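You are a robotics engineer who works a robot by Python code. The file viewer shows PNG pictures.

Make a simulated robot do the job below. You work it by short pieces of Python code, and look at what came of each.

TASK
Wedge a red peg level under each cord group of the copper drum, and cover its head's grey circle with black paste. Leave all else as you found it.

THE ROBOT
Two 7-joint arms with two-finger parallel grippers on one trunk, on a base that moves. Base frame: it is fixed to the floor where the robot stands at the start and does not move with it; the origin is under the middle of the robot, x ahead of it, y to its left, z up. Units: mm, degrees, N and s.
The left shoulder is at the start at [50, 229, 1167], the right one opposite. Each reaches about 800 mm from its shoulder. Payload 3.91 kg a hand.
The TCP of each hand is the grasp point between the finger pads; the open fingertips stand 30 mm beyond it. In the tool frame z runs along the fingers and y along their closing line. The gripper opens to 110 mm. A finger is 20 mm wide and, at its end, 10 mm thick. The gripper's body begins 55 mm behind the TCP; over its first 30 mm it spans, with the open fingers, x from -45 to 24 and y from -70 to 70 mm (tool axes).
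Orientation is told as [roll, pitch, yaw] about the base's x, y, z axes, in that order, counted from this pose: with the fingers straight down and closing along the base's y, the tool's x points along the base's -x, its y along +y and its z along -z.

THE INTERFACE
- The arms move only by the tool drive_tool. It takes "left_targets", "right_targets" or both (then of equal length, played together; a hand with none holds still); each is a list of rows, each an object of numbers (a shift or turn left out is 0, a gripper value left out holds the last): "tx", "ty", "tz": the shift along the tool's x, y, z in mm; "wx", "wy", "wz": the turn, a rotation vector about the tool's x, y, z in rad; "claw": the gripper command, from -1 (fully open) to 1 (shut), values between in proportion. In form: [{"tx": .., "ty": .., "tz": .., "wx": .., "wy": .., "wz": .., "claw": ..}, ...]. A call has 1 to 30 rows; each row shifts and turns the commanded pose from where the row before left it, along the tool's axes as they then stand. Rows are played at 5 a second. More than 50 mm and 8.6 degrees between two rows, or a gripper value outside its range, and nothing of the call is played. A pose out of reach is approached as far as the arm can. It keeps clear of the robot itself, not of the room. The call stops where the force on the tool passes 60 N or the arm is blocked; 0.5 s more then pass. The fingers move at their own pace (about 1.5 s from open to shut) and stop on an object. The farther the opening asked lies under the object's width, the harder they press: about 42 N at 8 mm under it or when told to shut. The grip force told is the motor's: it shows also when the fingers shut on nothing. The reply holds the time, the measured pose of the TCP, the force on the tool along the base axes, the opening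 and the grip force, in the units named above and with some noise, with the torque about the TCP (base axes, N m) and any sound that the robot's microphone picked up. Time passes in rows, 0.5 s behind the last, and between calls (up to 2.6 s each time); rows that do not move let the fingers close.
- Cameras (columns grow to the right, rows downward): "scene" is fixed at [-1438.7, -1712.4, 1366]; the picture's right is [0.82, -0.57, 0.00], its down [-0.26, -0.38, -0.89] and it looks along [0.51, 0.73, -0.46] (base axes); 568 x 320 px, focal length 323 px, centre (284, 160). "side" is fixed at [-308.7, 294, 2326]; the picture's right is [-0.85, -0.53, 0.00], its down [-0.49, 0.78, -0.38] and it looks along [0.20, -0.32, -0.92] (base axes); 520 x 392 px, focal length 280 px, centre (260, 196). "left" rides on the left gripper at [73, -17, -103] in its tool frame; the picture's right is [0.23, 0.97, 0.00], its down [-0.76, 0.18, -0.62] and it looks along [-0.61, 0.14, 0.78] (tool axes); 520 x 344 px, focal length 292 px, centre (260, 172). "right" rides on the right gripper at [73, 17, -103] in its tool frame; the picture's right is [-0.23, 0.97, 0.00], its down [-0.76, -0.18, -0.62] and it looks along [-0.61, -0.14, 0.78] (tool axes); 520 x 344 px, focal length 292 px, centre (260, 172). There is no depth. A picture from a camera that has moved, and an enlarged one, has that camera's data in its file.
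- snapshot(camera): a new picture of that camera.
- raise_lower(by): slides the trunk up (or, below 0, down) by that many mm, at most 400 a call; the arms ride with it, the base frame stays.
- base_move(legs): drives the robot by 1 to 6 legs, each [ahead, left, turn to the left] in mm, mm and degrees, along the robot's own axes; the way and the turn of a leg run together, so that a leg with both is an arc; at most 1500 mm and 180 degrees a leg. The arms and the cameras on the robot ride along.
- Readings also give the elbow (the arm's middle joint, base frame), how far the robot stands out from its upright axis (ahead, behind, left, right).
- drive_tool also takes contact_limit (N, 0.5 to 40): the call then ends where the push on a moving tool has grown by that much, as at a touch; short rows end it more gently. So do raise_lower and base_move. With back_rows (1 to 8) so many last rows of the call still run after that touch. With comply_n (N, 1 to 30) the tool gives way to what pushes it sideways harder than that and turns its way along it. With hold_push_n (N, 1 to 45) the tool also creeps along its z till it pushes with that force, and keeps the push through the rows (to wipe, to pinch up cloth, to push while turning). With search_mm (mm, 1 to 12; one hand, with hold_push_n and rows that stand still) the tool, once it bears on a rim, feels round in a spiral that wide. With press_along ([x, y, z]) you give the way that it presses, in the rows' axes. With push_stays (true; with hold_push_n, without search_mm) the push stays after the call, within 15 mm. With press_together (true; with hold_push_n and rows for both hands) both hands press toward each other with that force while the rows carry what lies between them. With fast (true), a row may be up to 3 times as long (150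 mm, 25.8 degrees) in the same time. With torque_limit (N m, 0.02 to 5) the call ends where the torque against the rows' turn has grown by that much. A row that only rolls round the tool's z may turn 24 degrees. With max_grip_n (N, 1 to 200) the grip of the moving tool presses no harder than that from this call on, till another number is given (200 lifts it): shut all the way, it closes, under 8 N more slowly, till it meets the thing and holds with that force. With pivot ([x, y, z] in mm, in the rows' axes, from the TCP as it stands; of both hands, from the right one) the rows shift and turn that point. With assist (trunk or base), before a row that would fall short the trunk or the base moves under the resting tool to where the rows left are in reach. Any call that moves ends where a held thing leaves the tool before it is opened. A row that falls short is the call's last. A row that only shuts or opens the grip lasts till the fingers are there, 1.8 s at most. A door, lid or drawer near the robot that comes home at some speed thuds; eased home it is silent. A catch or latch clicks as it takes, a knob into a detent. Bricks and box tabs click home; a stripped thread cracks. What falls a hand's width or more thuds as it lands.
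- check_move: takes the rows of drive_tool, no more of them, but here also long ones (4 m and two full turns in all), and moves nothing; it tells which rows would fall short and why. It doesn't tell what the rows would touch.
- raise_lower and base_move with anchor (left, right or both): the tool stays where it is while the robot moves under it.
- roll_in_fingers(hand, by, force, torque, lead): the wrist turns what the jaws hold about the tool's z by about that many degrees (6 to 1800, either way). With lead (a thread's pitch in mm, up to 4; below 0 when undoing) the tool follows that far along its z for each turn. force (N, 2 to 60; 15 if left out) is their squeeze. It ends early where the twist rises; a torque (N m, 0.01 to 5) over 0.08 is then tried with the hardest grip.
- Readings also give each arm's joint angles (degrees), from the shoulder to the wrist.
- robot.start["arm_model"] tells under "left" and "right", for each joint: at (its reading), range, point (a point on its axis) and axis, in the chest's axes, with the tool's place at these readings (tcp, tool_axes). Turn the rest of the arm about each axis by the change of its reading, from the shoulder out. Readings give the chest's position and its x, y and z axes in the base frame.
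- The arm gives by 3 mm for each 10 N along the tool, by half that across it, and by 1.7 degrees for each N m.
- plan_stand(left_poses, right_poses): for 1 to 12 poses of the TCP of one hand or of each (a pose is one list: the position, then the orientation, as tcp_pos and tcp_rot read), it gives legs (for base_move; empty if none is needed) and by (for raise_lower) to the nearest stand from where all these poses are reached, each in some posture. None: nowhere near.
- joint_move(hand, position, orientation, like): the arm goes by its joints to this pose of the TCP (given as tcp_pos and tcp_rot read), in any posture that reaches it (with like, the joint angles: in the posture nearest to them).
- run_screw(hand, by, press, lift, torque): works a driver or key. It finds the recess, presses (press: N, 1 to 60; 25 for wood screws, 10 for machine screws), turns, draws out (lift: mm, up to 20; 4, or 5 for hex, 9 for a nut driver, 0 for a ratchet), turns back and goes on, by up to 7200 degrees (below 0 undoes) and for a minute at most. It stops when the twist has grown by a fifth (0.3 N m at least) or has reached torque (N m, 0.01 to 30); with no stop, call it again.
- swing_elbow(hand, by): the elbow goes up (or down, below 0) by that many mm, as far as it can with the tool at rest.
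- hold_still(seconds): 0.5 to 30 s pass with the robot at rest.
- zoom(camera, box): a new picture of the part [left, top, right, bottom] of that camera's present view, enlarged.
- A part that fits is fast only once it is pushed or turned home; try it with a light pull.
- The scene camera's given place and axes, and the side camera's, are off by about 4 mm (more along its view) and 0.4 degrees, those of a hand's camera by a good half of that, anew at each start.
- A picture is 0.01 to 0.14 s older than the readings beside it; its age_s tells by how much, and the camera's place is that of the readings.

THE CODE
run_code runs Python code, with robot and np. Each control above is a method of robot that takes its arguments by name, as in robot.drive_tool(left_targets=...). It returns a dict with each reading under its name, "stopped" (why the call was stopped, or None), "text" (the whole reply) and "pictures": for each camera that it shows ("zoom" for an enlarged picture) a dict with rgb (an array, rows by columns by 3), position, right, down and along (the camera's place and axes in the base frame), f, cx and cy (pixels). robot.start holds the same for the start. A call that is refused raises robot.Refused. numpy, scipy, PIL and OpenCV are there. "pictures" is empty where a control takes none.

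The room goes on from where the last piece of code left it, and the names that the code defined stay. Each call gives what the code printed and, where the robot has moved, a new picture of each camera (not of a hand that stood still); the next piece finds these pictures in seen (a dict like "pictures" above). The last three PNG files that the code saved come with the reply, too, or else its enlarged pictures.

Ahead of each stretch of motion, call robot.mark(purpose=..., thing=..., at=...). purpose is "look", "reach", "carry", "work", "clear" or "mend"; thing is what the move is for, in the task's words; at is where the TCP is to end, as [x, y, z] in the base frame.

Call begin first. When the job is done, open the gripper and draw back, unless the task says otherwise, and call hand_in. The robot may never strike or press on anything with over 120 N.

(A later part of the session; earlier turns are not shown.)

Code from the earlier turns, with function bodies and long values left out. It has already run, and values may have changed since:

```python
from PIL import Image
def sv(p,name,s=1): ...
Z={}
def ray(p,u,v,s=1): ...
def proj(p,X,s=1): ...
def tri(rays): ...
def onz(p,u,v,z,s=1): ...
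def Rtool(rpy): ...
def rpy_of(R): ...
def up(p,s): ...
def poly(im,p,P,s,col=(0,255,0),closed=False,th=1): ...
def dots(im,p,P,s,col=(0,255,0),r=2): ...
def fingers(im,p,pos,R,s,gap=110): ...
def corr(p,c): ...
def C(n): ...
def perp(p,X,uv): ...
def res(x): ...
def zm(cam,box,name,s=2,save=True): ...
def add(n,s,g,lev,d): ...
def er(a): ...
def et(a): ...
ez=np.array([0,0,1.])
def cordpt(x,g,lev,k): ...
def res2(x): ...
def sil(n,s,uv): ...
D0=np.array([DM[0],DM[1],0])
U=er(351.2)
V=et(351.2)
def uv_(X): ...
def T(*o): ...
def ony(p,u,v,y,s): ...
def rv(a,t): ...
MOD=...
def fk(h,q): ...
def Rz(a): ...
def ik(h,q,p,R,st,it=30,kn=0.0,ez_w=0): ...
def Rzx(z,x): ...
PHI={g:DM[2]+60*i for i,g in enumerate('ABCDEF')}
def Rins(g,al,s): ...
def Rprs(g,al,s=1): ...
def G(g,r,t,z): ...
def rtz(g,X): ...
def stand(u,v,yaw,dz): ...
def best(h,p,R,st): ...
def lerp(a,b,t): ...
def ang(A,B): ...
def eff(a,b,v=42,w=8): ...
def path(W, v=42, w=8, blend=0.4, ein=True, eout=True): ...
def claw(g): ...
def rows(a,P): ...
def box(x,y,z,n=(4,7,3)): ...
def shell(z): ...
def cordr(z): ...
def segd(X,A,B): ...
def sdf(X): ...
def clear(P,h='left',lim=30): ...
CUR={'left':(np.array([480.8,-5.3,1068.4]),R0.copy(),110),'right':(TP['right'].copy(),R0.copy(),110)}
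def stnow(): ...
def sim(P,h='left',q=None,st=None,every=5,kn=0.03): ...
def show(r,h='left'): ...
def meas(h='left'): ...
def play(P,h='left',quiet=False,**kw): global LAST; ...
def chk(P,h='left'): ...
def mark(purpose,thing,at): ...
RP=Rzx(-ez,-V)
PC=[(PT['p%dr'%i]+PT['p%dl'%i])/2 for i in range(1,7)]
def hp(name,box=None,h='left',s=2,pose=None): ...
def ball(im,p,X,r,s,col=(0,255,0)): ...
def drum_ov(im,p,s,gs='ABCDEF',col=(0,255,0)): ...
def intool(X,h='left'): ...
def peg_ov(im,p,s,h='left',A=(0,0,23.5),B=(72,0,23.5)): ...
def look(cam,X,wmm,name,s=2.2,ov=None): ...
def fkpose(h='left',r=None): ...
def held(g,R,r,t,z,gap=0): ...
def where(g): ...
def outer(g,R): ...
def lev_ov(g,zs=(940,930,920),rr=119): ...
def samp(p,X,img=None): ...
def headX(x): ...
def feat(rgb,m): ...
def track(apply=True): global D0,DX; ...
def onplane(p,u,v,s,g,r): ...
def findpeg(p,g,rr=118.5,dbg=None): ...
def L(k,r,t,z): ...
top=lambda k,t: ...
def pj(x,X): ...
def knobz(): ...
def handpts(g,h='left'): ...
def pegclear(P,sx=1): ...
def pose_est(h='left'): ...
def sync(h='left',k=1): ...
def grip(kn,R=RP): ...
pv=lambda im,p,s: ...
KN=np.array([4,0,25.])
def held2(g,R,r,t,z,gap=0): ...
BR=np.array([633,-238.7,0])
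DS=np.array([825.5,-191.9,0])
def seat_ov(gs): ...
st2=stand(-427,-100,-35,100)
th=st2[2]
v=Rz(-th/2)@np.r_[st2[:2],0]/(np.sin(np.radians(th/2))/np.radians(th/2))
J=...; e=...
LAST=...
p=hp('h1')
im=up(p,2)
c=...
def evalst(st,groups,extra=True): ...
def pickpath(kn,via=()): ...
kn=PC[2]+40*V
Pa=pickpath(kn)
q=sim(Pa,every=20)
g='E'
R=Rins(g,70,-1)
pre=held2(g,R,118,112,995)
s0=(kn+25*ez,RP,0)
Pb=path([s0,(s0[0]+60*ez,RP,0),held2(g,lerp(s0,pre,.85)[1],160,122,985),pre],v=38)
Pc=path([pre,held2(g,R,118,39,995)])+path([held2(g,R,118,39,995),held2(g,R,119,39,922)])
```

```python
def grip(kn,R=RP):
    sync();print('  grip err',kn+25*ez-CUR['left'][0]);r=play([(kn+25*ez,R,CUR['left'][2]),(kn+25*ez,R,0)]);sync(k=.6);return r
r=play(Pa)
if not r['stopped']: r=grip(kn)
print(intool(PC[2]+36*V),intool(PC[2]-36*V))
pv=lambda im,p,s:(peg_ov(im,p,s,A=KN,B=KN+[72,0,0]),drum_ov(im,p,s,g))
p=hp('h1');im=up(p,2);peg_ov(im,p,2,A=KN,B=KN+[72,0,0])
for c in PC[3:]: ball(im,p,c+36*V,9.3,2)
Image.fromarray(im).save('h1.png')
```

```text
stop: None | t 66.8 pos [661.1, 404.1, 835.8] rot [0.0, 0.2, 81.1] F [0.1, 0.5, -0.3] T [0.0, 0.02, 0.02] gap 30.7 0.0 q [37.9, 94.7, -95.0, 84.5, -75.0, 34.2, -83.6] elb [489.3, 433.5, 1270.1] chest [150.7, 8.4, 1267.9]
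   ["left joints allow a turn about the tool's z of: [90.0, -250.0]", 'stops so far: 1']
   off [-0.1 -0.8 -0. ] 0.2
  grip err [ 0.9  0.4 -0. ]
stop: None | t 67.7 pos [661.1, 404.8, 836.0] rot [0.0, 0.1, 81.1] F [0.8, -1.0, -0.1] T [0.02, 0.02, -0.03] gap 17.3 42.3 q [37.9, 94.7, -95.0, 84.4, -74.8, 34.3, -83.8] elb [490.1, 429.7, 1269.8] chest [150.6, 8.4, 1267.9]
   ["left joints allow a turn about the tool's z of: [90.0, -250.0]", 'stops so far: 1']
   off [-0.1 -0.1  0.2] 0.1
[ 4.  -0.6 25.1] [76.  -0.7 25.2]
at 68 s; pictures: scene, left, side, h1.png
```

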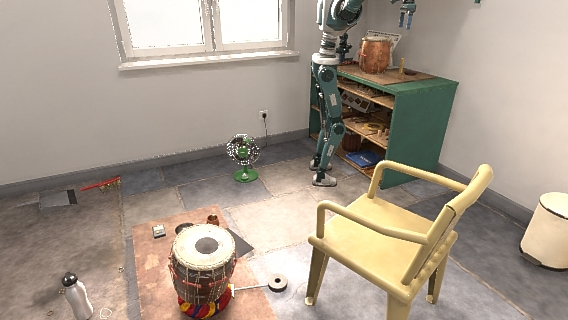

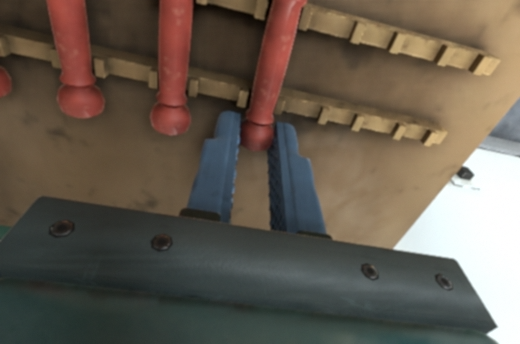

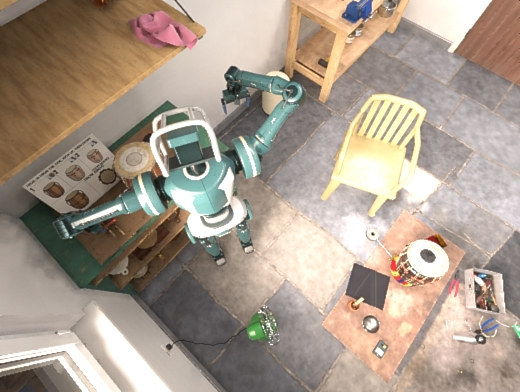

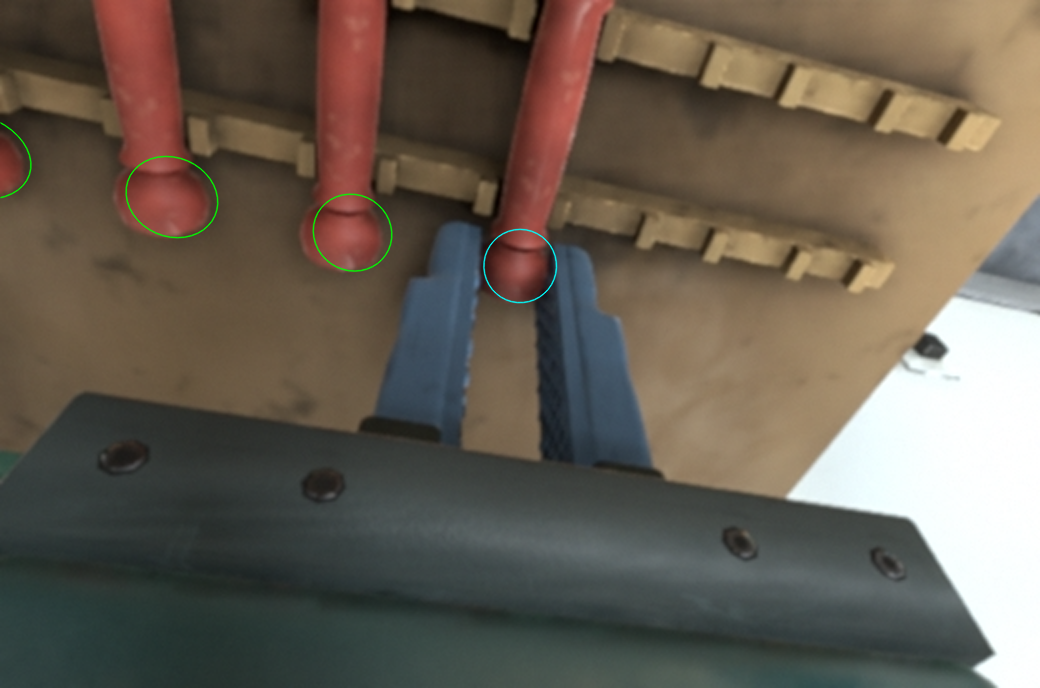

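```python
def ok(P,h='left'):
    k=int(np.ceil(len(P)/30));Q=P[::-1][::k][::-1];t_=robot.check_move(**{h+'_targets':rows(CUR[h],Q)})['text'];print(t_);return 'every row' in t_
def where(g,K=KN,sx=1):
    pm,Rm=pose_est();print('   knob',rtz(g,pm+Rm@K),'far',rtz(g,pm+Rm@(K+[72*sx,0,0])),'F(r,t,z)',rtz(g,D0+np.array(LAST.get('left_mean force',LAST['left_wrist_force']))))
Z['gripimg']=Z['h1']
R=Rins(g,76,-1);pre=held2(g,R,118,112,995);s0=CUR['left']
Pb=path([s0,(s0[0]+60*ez,s0[1],0),held2(g,lerp(s0,pre,.85)[1],160,122,985),pre],v=38)
Pc=path([pre,held2(g,R,118,37,995)])+path([held2(g,R,118,37,995),held2(g,R,119,37,920)])
print(clear(Pb+Pc))
if ok(Pb+Pc):
    mark('carry','red peg',held2(g,R,118,37,995)[0]);r=play(Pb);where(g)
pv=lambda im,p,s:(peg_ov(im,p,s,A=KN,B=KN+[72,0,0]),drum_ov(im,p,s,'EF'))
p=hp('h1');im=up(p,2);pv(im,p,2);seat_ov('F')(im,p,2);Image.fromarray(im).save('h1.png')
look('side',G(g,118,40,990),260,'ov',ov=pv)
```

```text
{('fing', 'board'): (29.2, 0), ('fing', 'cord'): (9.5, 21), ('fing', 'shell'): (2.2, 23)}
every row is in reach
stop: None | t 71.3 pos [639.0, 206.2, 1000.9] rot [75.7, -0.3, 141.6] F [0.9, 0.0, -0.7] T [0.02, -0.02, 0.01] gap 17.3 41.5 q [39.2, 84.0, -77.9, 71.7, -15.4, 96.7, -41.9] elb [522.1, 405.3, 1230.6] chest [150.4, 8.4, 1267.9]
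   ["left joints allow a turn about the tool's z of: [130.0, -210.0]", 'stops so far: 1']
   off [ 0.5 -1.1 -0.1] 0.5
   knob [117.6 111.8 994.9] far [118.   39.9 994.6] F(r,t,z) [ 0.6 -0.7 -0.7]
at 71 s; pictures: scene, left, side, h1.png, ov.png
```

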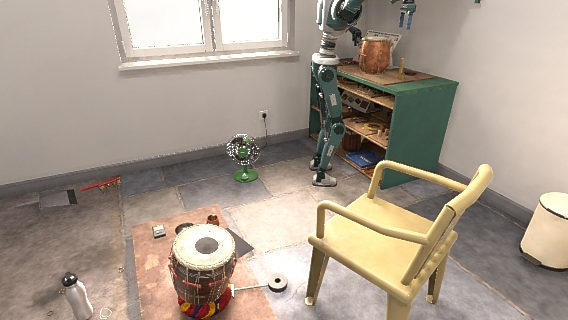

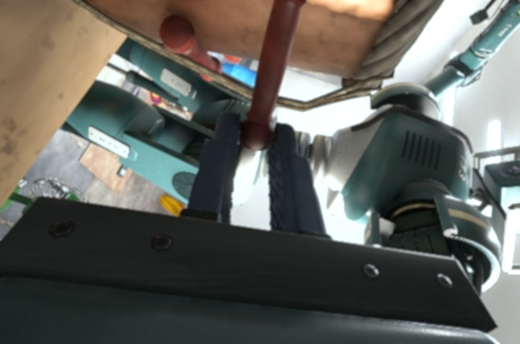

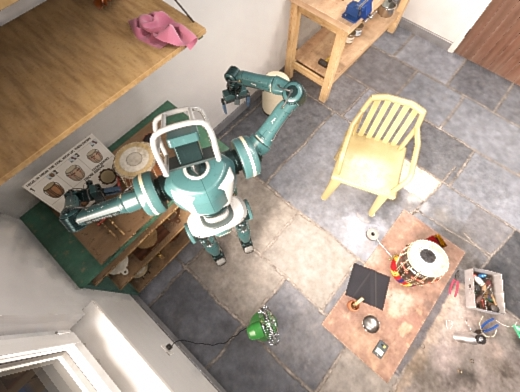

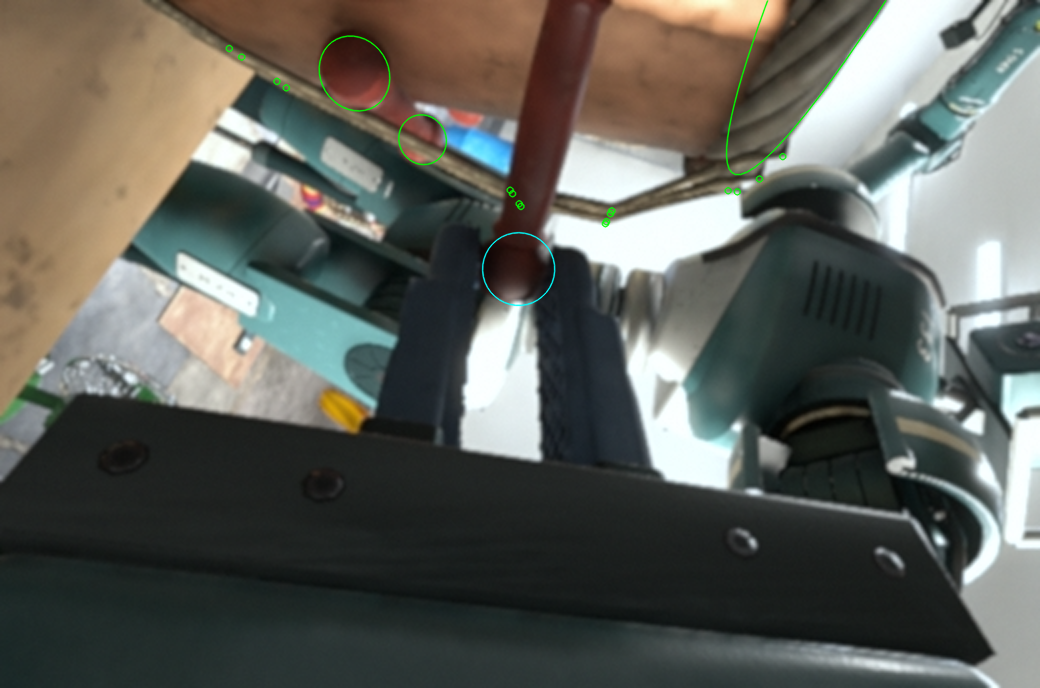

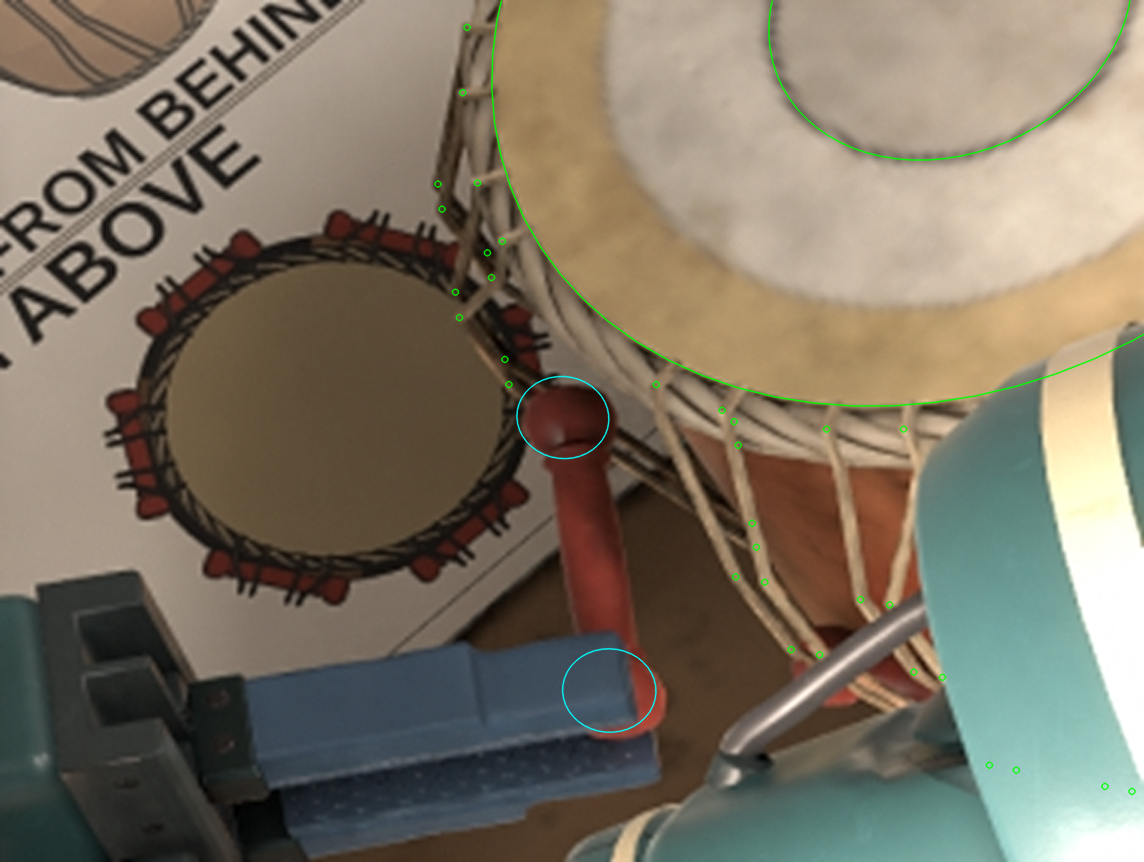

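```python
def slide(g,R,d,r0=118.2,tk=37,K=KN):
    sync();H=lambda r,t,z:(G(g,r,t,z)-R@K,R,0)
    mark('work','red peg',H(119,d*tk,933)[0])
    P=path([CUR['left'],H(r0,d*100,995),H(r0,d*tk,995)+(.12,),H(119.5,d*tk,922)],v=5.2,ein=False,eout=False)
    assert len(P)<=30 and ok(P)
    return play(P,contact_limit=4)
def push(g,F=12,L=16):
    c=CUR['left'];return play(path([c,(c[0]-L*ez+0.04*L*er(PHI[g]),c[1],0)],v=2,ein=False,eout=False),contact_limit=F)
def knob(g,K=KN): pm,Rm=pose_est();return rtz(g,pm+Rm@K)
r=slide(g,R,1,118.5);where(g)
if r['stopped'] and knob(g)[2]<939:
    r=push(g);where(g)
track();findpeg(hp('h1'),g,119,dbg='fp')
```

```text
every row is in reach
stop: stopped in row 27 (left hand): the force on the tool changed by as much as was asked; the commanded pose now lies on the row's line, as far along as the tool got | t 77.5 pos [698.6, 160.3, 941.3] rot [76.0, 0.0, 141.2] F [0.3, 0.5, -2.4] T [0.08, 0.04, 0.14] gap 17.3 41.9 q [45.5, 61.9, -79.9, 42.2, -19.7, 104.8, -42.3] elb [565.8, 323.3, 1152.9] chest [150.7, 8.3, 1268.0]
   ["left joints allow a turn about the tool's z of: [130.0, -220.0]", 'stops so far: 1', "stopped in row 27 (left hand): the force on the tool changed by as much as was asked; the commanded pose now lies on the row's line, as far along as the tool got"]
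   off [ 0.6 -1.3 13.3] 0.1
   knob [119.2  36.2 935.4] far [119.  -35.8 935.4] F(r,t,z) [ 0.6  0.1 -2.4]
stop: stopped in row 6 (left hand): the force on the tool changed by as much as was asked; the commanded pose now lies on the row's line, as far along as the tool got | t 79.2 pos [699.7, 159.2, 938.8] rot [76.5, 0.6, 141.2] F [-0.1, 0.2, 2.0] T [-0.08, -0.01, -0.06] gap 17.3 41.9 q [45.1, 60.9, -79.5, 40.6, -19.6, 105.8, -43.4] elb [566.3, 320.6, 1152.8] chest [150.3, 8.2, 1268.0]
   ["left joints allow a turn about the tool's z of: [130.0, -220.0]", 'stops so far: 1', "stopped in row 6 (left hand): the force on the tool changed by as much as was asked; the commanded pose now lies on the row's line, as far along as the tool got"]
   off [ 0.7 -1.6 13.5] 0.8
   knob [118.7  35.3 933.4] far [118.5 -36.7 934.2] F(r,t,z) [0.1 0.2 2. ]
drum dx,dy,dyaw [0.31, -0.32, 0.23] seen 0.97 corr 0.95
peg E knobs(t,z,r) [-24.3 935.3   3.4] [ 33.2 934.9   4.1] mid [  4.4 935.1] tilt -0.4
at 79 s; pictures: scene, left, side, h1.png, fp.png
```

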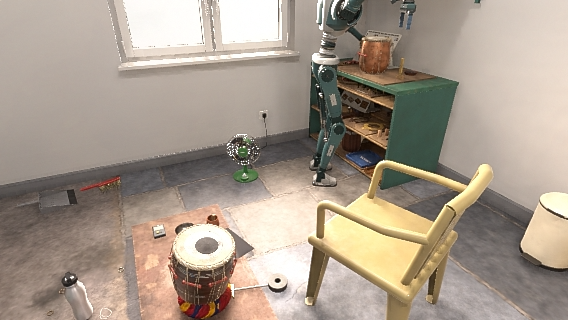

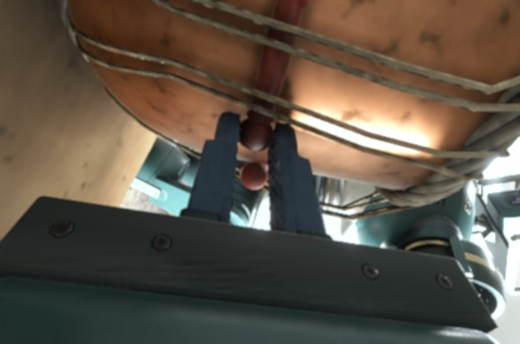

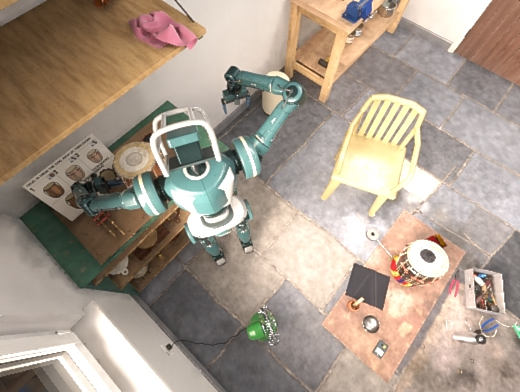

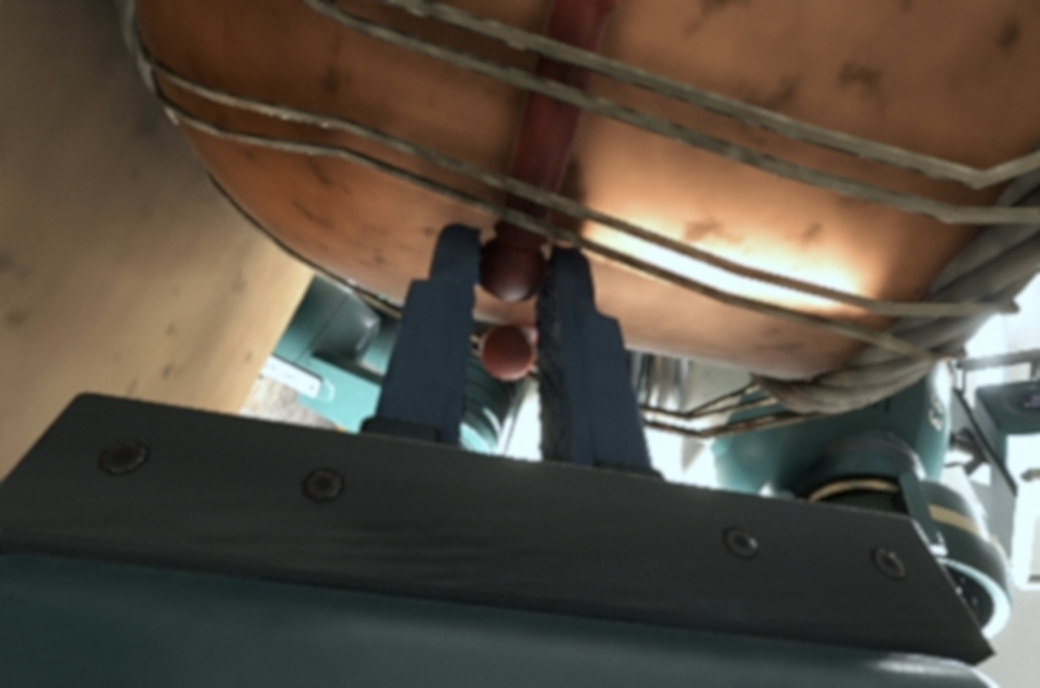

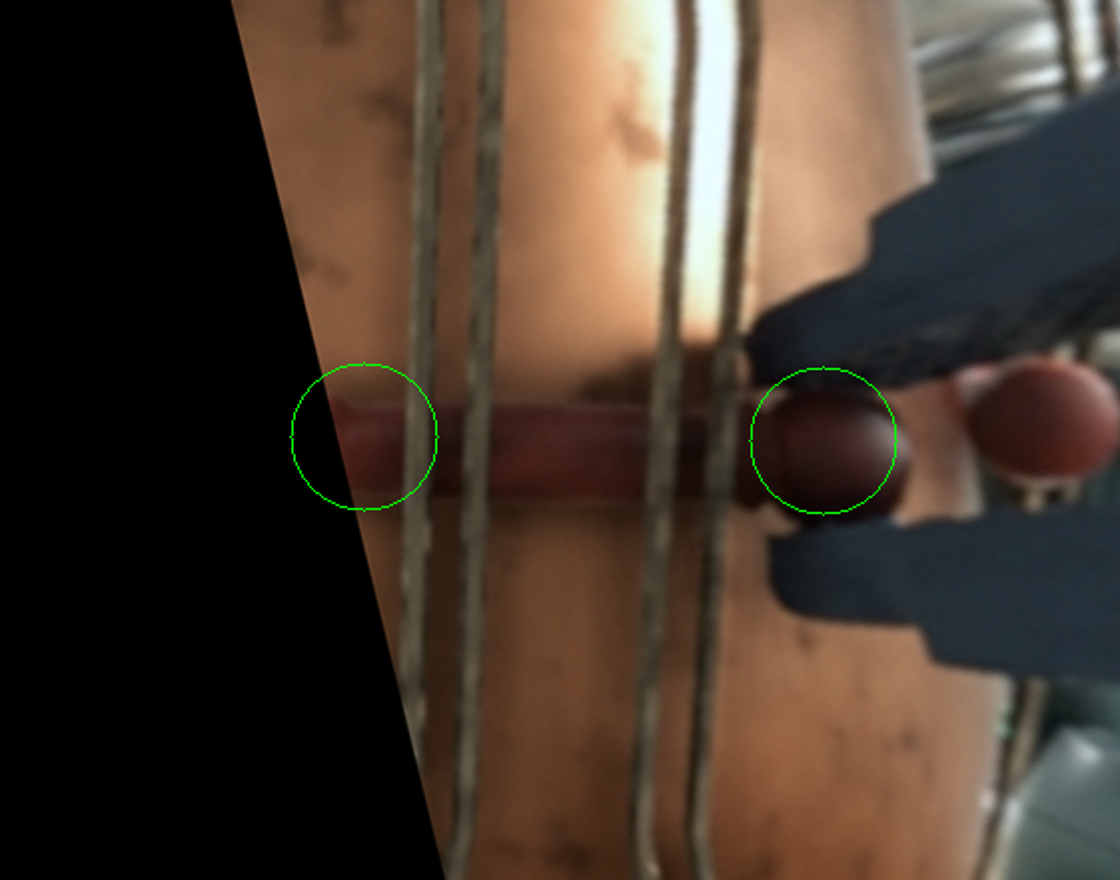

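```python
def release():
    c=CUR['left'];mark('clear','red peg',c[0]-45*c[1][:,2]);a=(c[0]+1*ez,c[1],28);r=play([a,a,a]);sync()
release();findpeg(hp('h0'),g,119,dbg='fp')
kn=PC[3]+40*V;a=CUR['left'];mark('reach','red peg',kn+25*ez)
Pa=pickpath(kn,[(a[0]-45*a[1][:,2],a[1],28,.3)]);print(len(Pa),clear(Pa))
if ok(Pa) and min(v[0] for k,v in clear(Pa).items() if k[1]!='shell')>8:
    r=play(Pa)
    if not r['stopped']: r=grip(kn)
p=hp('h1');im=up(p,2);peg_ov(im,p,2,A=KN,B=KN+[72,0,0]);Image.fromarray(im).save('h1.png')
track()
def B_(u,v,z): return D0+u*U+v*V+z*ez
g='B'
for al in(72,68):
    R=Rins(g,al,1);pre=held2(g,R,118,-112,995);s0=CUR['left']
    Pb=path([s0,(s0[0]+70*ez,s0[1],0),(B_(-10,230,1090),s0[1],0),(B_(-60,60,1125),lerp(s0,pre,.2)[1],0),(B_(-185,-70,1085),lerp(s0,pre,.8)[1],0),held2(g,R,135,-122,1005),pre],v=40)
    Pc=path([pre,held2(g,R,118,-38,995)])+path([held2(g,R,118,-38,995),held2(g,R,119,-38,920)])
    print(al,len(Pb),clear(Pb+Pc),pegclear(Pb));sim(Pb+Pc,every=4);ok(Pb+Pc)
```

```text
stop: None | t 79.9 pos [699.7, 159.2, 939.0] rot [76.1, 0.1, 141.1] F [0.4, 0.1, 0.3] T [0.0, 0.0, 0.0] gap 28.3 0.1 q [45.3, 61.3, -79.7, 41.3, -19.9, 105.3, -42.7] elb [567.9, 321.9, 1152.7] chest [150.6, 8.4, 1268.1]
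   ['left_mean force: [-0.18, -0.12, -0.29]', 'right_mean force: [-0.03, 0.21, -0.01]', "left joints allow a turn about the tool's z of: [130.0, -220.0]", 'stops so far: 1']
   off [ 0.   0.  -0.8] 0.6
peg E knobs(t,z,r) [-24.4 935.6   3.3] [ 34.6 932.6   4.7] mid [  5.1 934.1] tilt -2.9
16 {('fing', 'shell'): (16.9, 0), ('fing', 'cord'): (10.0, 0), ('fing', 'board'): (14.8, 15)}
left hand would fall short: row 2 (row 2: joint 6 at its end (1 is at the shoulder); short by 9.0 mm and 0.0 degrees; another posture of the arm reaches the last pose; with assist the robot looks for a place from which the rows are in reach)
drum dx,dy,dyaw [0.31, -0.32, 0.23] seen 0.97 corr 0.95
72 26 {('fing', 'shell'): (1.3, 33), ('fing', 'cord'): (8.0, 0)} {'shell': (3.2, 0), 'cord': (-7.3, 2)}
   3 [ 49.5  80.2 -77.3  63.  -17.3 104.5 -33.5] e0 elb [ 535.5  389.8 1224.7] clr 125
   7 [ 54.   98.6 -67.6 103.3 -30.8  81.9 -11.7] e0 elb [ 476.2  438.1 1290.9] clr 170
   11 [ 57.6  88.6 -52.9 131.  -67.5  79.1  36. ] e0 elb [ 513.6  413.4 1265.6] clr 182
   15 [ 72.3  56.5 -65.5 142.1 -89.8 110.1  78.3] e0 elb [ 607.3  277.3 1219.3] clr 150
   19 [  98.3   19.5 -104.9  132.6  -80.8  112.3  108.3] e0 elb [ 613.1   76.8 1306.1] clr 166
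   23 [  96.8  -10.4 -130.8  111.7  -71.7  111.9  113. ] e0 elb [ 530.6  -55.9 1290.7] clr 142
   27 [  96.9  -10.7 -137.7  102.2  -76.7  111.1  101.7] e0 elb [ 531.   -55.7 1289.5] clr 122
   31 [  89.7  -11.4 -141.    90.6  -83.2  110.7   95.3] e0 elb [ 528.8  -58.  1250.8] clr 95
   33 [  83.5  -11.2 -141.5   85.3  -87.4  111.3   94.7] e0 elb [ 526.8  -55.1 1218.5] clr 75
every row is in reach
68 26 {('fing', 'shell'): (0.2, 33), ('fing', 'cord'): (8.0, 0)} {'shell': (3.2, 0), 'cord': (-6.3, 2)}
   3 [ 49.5  79.8 -77.3  62.8 -17.4 104.4 -33.5] e0 elb [ 536.4  388.8 1223.6] clr 123
   7 [ 53.8  98.5 -68.3 101.8 -29.5  83.  -13.3] e0 elb [ 476.7  437.9 1290.4] clr 171
   11 [ 57.2  89.8 -53.5 130.1 -65.3  77.5  33.4] e0 elb [ 509.3  416.7 1268.7] clr 179
   15 [ 70.7  58.7 -63.4 142.2 -89.2 107.7  76.1] e0 elb [ 602.4  289.2 1218.4] clr 153
   19 [  96.4   22.3 -102.   133.9  -82.3  112.5  107.3] e0 elb [ 618.3   90.8 1296.7] clr 164
   23 [  97.    -7.6 -128.5  114.   -73.6  111.   113.2] e0 elb [ 541.2  -45.3 1293.2] clr 141
   27 [  98.2   -8.3 -135.8  104.7  -77.9  109.1  101.7] e0 elb [ 539.4  -46.6 1297.2] clr 124
   31 [  91.4   -9.4 -139.3   93.4  -83.9  108.1   95.6] e0 elb [ 536.8  -50.9 1260.4] clr 95
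   33 [  85.4   -9.3 -140.    88.5  -87.9  108.5   95.2] e0 elb [ 535.1  -49.3 1228.7] clr 77
every row is in reach
at 80 s; pictures: scene, left, side, h0.png, fp.png, h1.png
```

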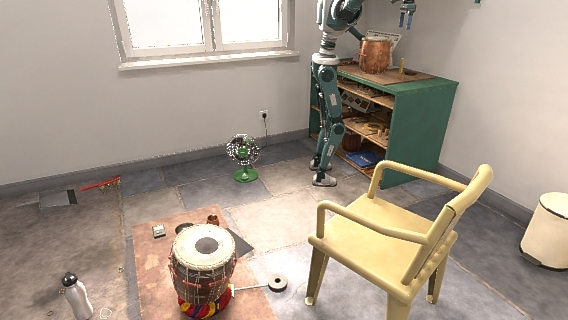

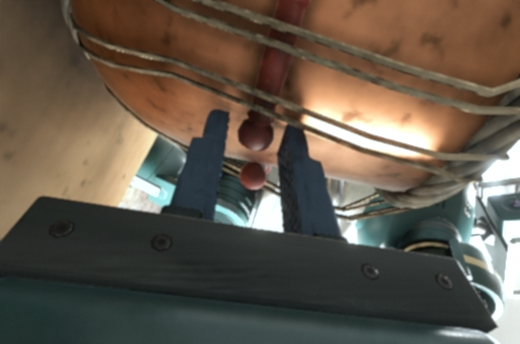

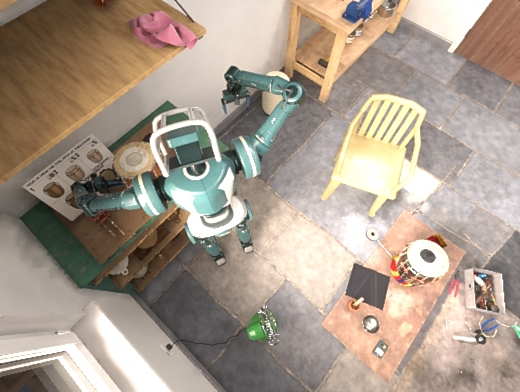

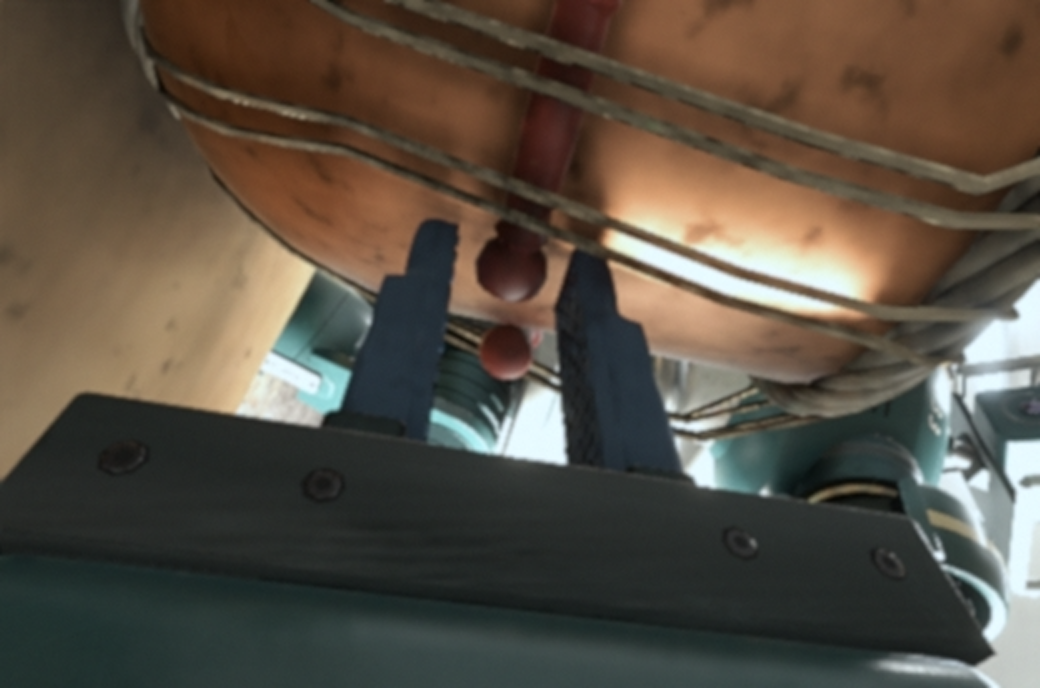

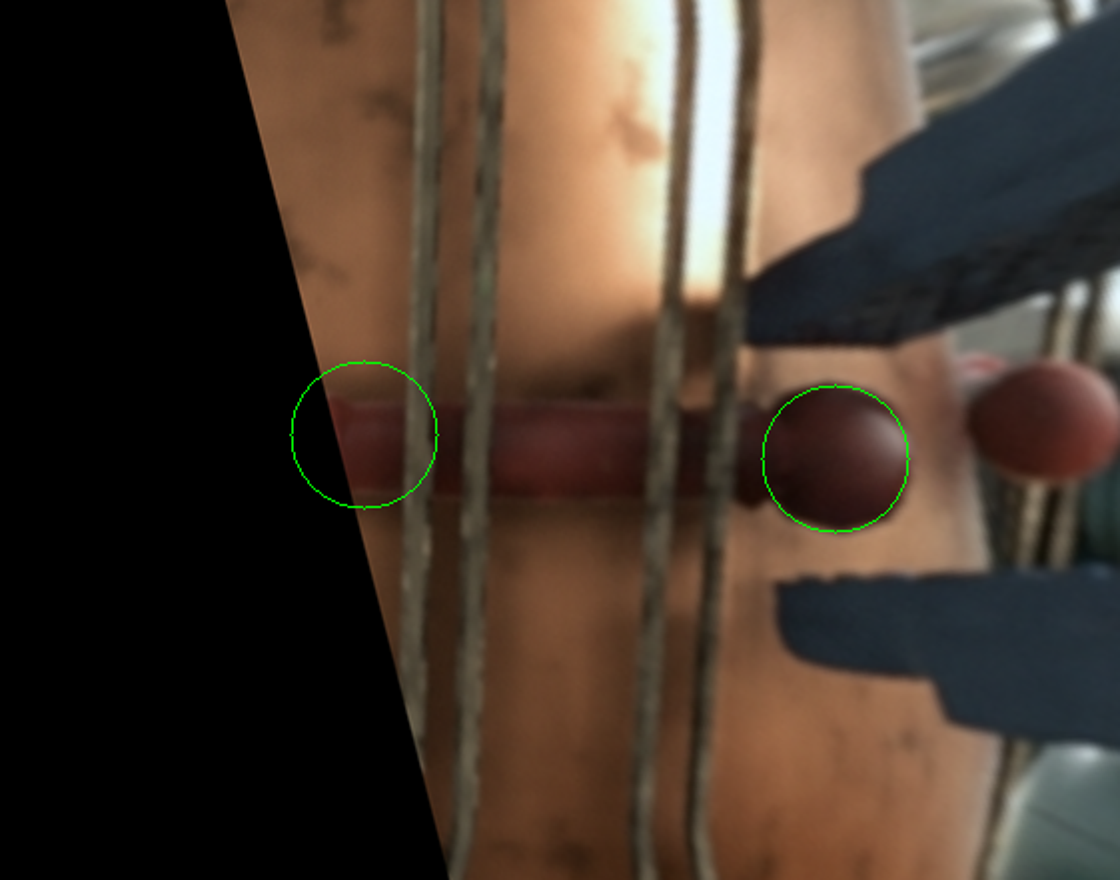

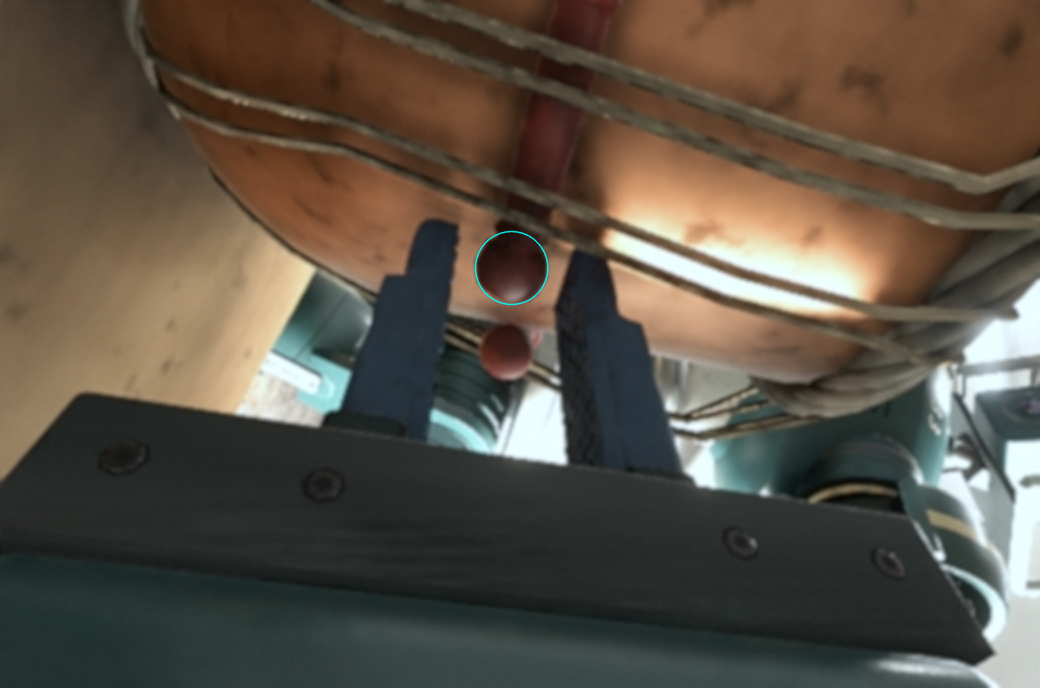

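```python
a=CUR['left'];mark('reach','red peg',kn+25*ez)
Pa=pickpath(kn,[(a[0]-24*a[1][:,2]+36*et(PHI['E']),a[1],28,.3)]);print(len(Pa),clear(Pa))
if ok(Pa):
    r=play(Pa)
    if not r['stopped']: r=grip(kn)
p=hp('h1');im=up(p,2);peg_ov(im,p,2,A=KN,B=KN+[72,0,0]);Image.fromarray(im).save('h1.png')
track()
g='B'
for al in(71,):
    R=Rins(g,al,1);pre=held2(g,R,118,-112,995);s0=CUR['left']
    Pb=path([s0,(s0[0]+70*ez,s0[1],0),(B_(-10,240,1090),s0[1],0),(B_(-40,50,1122),lerp(s0,pre,.15)[1],0),(B_(-175,-70,1100),lerp(s0,pre,.75)[1],0),held2(g,R,130,-122,1010),pre],v=40)
    Pc=path([pre,held2(g,R,118,-38,995)])+path([held2(g,R,118,-38,995),held2(g,R,119,-38,920)])
    print(al,len(Pb),clear(Pb),pegclear(Pb));sim(Pb+Pc,every=4);ok(Pb+Pc);ok(Pb)
```

```text
16 {('fing', 'shell'): (14.2, 0), ('fing', 'cord'): (21.7, 0), ('fing', 'board'): (14.8, 15)}
every row is in reach
stop: None | t 83.6 pos [703.7, 400.0, 836.0] rot [0.2, 0.1, 81.5] F [-0.9, -1.3, 0.1] T [0.01, 0.0, 0.03] gap 31.3 0.1 q [37.1, 89.4, -88.7, 74.9, -72.1, 40.9, -87.7] elb [503.3, 420.1, 1247.3] chest [150.6, 8.4, 1268.1]
   ["left joints allow a turn about the tool's z of: [80.0, -260.0]", 'stops so far: 1']
   off [0.9 1.5 0.2] 0.4
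  grip err [-0.  -1.8 -0.2]
stop: None | t 84.4 pos [702.6, 397.8, 835.2] rot [-0.3, 0.0, 80.9] F [0.2, 0.7, 0.6] T [-0.02, 0.02, -0.01] gap 17.3 42.0 q [37.1, 89.6, -88.6, 75.8, -73.5, 40.2, -86.8] elb [504.4, 419.2, 1249.1] chest [150.6, 8.4, 1268.1]
   ["left joints allow a turn about the tool's z of: [80.0, -260.0]", 'stops so far: 1']
   off [-0.2 -0.7 -0.6] 0.4
drum dx,dy,dyaw [0.3, -0.31, 0.21] seen 0.97 corr 0.95
71 24 {('fing', 'shell'): (23.4, 15), ('fing', 'cord'): (25.3, 23)} {'board': (27.8, 0), 'shell': (12.6, 23), 'cord': (17.9, 23)}
   3 [ 41.  104.4 -77.3  95.8 -80.9  54.1 -75.4] e0 elb [ 460.1  443.9 1315.1] clr 199
   7 [ 44.7 109.7 -57.3 116.4 -83.1  73.8 -54.4] e0 elb [ 439.7  448.5 1338.6] clr 193
   11 [ 45.9  82.6 -36.2 132.9 -96.3 103.2 -12.5] e0 elb [ 529.7  398.3 1243.9] clr 189
   13 [  69.5   63.4  -61.1  140.6 -103.6  115.    19.1] e16 elb [ 592.4  312.2 1223. ] clr 162
   14 [  86.6   55.4  -82.4  142.5 -101.6  115.    37.4] e15 elb [ 614.9  266.5 1259.2] clr 168
   15 [ 99.2  44.2 -98.7 142.5 -97.  115.   55.3] e3 elb [ 625.9  208.7 1303. ] clr 177
   19 [ 108.3   -0.7 -120.8  125.9  -74.1  109.9  100.2] e0 elb [ 554.8  -12.1 1355.6] clr 184
   23 [  97.3  -12.5 -137.4  109.5  -72.5  107.8  109.9] e0 elb [ 523.2  -62.4 1291.8] clr 132
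   27 [  97.9  -10.2 -138.5   97.5  -78.9  110.4   95.3] e0 elb [ 532.6  -53.6 1294.8] clr 122
   31 [  84.1  -10.9 -141.3   86.2  -87.3  110.5   94.8] e0 elb [ 528.4  -54.2 1221.6] clr 76
every row is in reach
every row is in reach
at 84 s; pictures: scene, left, side, h1.png
```

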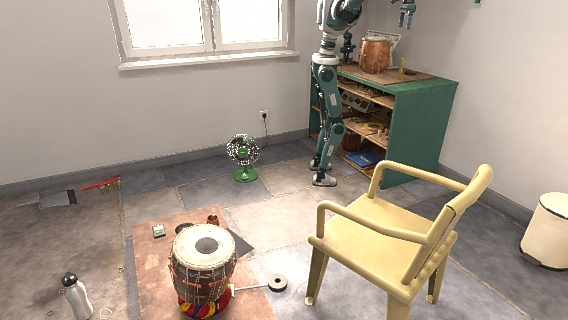

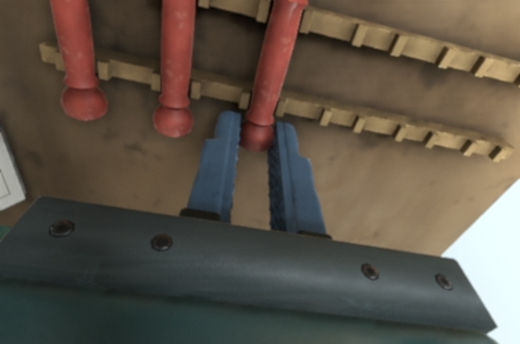

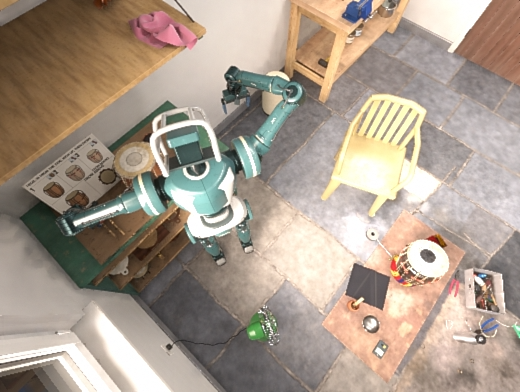

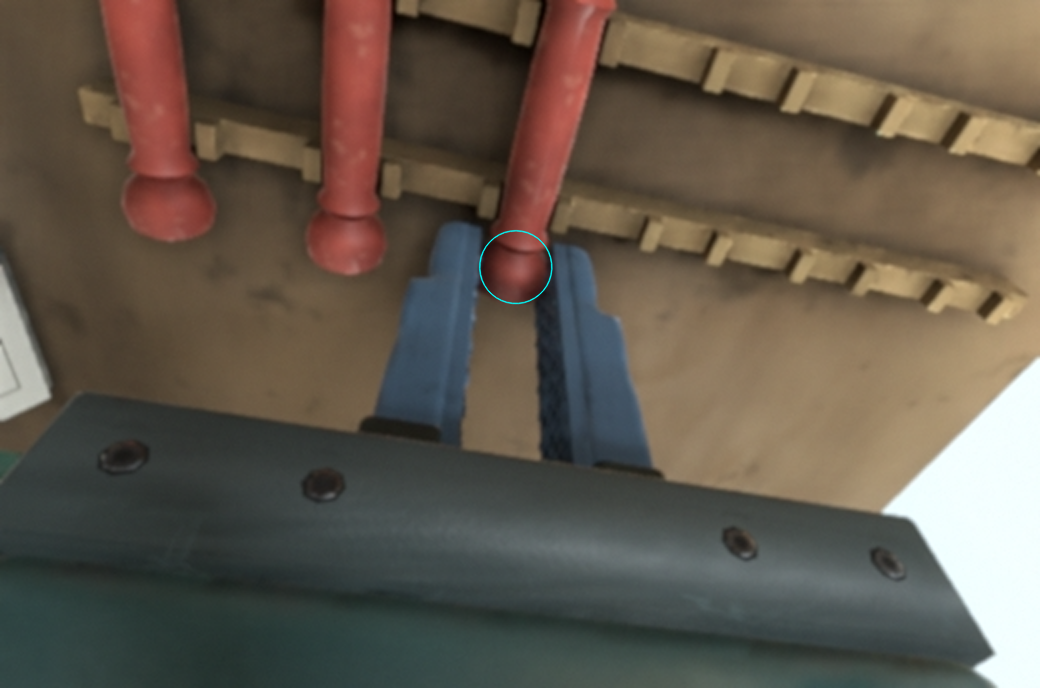

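```python
def simq(P,h='left',q=None,st=None,kn=.03):
    q=np.array(LAST[h+'_joint angles']) if q is None else q;st=stnow() if st is None else st;Q=[q];E=[]
    for p,R_,_ in P: q,e,J=ik(h,q,p,R_,st,8,kn=kn);Q.append(q);E.append(e)
    Q=np.array(Q);mg=np.minimum(Q-MOD[h]['rng'][:,0],MOD[h]['rng'][:,1]-Q).min(0)
    print('   n',len(P),'err %.0f'%max(E),'margins',mg.round(),'rate',np.abs(np.diff(Q,axis=0)).max(0).round());return q
cand=[]
for w2,f2,w3,f3 in[((-10,20,1118),.08,(-150,-95,1105),.6),((-20,30,1118),.05,(-160,-90,1100),.6),((0,0,1118),.15,(-150,-100,1105),.65),((-30,20,1116),.1,(-165,-85,1095),.65)]:
    Pb=path([s0,(s0[0]+70*ez,s0[1],0),(B_(0,240,1085),s0[1],0),(B_(*w2),lerp(s0,pre,f2)[1],0),(B_(*w3),lerp(s0,pre,f3)[1],0),held2(g,R,128,-122,1008),pre],v=40)
    print(clear(Pb),pegclear(Pb));simq(Pb);cand.append(Pb)
```

```text
{('fing', 'shell'): (21.5, 10), ('fing', 'cord'): (25.3, 24)} {'board': (28.0, 0), 'shell': (11.5, 9), 'cord': (15.4, 21)}
   n 25 err 7 margins [64. 10. 10.  9. 61.  0. 61.] rate [12. 11. 16.  7.  5.  8. 17.]
{('fing', 'shell'): (21.5, 16), ('fing', 'cord'): (25.3, 25)} {'board': (27.4, 0), 'shell': (10.0, 9), 'cord': (17.7, 22)}
   n 26 err 6 margins [64. 10. 10.  6. 62.  0. 61.] rate [12. 11. 16.  6.  5.  8. 17.]
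{('fing', 'shell'): (20.3, 10), ('fing', 'cord'): (25.3, 24)} {'board': (27.8, 0), 'shell': (8.6, 9), 'cord': (15.5, 21)}
   n 25 err 7 margins [63. 10. 10. 12. 58.  0. 61.] rate [12. 11. 16.  7.  6.  9. 17.]
{('fing', 'shell'): (18.9, 15), ('fing', 'cord'): (25.3, 24)} {'board': (27.8, 0), 'shell': (9.7, 9), 'cord': (17.9, 24)}
   n 25 err 8 margins [64. 10. 10.  6. 61.  0. 61.] rate [14. 12. 17.  7.  5.  9. 17.]
at 84 s; pictures: none, as the robot has not moved
```

```python
Pb=path([s0,(s0[0]+70*ez,s0[1],0),(B_(0,265,1112),s0[1],0),(B_(-10,20,1120),lerp(s0,pre,.05)[1],0),(B_(-160,-95,1105),lerp(s0,pre,.55)[1],0),held2(g,R,130,-124,1008),pre],v=40)
print(clear(Pb),pegclear(Pb));simq(Pb)
if ok(Pb) and ok(Pb+Pc):
    mark('carry','red peg',held2(g,R,118,-38,995)[0]);r=play(Pb);where(g)
pv=lambda im,p,s:(peg_ov(im,p,s,A=KN,B=KN+[72,0,0]),drum_ov(im,p,s,'AB'))
p=hp('h1');im=up(p,2);pv(im,p,2);seat_ov('A')(im,p,2);Image.fromarray(im).save('h1.png')
look('scene',G(g,118,-40,980),260,'sv',ov=pv);track()
```

```text
{('fing', 'shell'): (25.9, 16), ('fing', 'cord'): (25.3, 26)} {'board': (27.4, 0), 'shell': (12.6, 26), 'cord': (17.9, 26)}
   n 27 err 5 margins [64. 10. 10.  8. 62.  0. 61.] rate [12. 11. 16.  6.  5.  8. 17.]
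every row is in reach
every row is in reach
stop: None | t 90.2 pos [462.3, -15.2, 1001.0] rot [-71.2, -0.1, 141.5] F [-0.6, 0.8, -0.3] T [-0.01, -0.01, -0.02] gap 17.3 42.3 q [96.7, -12.3, -137.1, 109.2, -72.7, 108.5, 109.9] elb [525.4, -62.6, 1287.1] chest [150.7, 8.4, 1268.0]
   ["left joints allow a turn about the tool's z of: [280.0, -60.0]", 'stops so far: 1']
   off [ 1.2 -0.8 -2.1] 0.3
   knob [ 118.  -111.8  993.6] far [117.8 -39.8 993.4] F(r,t,z) [-0.3 -1.  -0.3]
drum dx,dy,dyaw [0.38, -0.29, 0.27] seen 0.51 corr 0.58
at 90 s; pictures: scene, left, side, h1.png, sv.png
```

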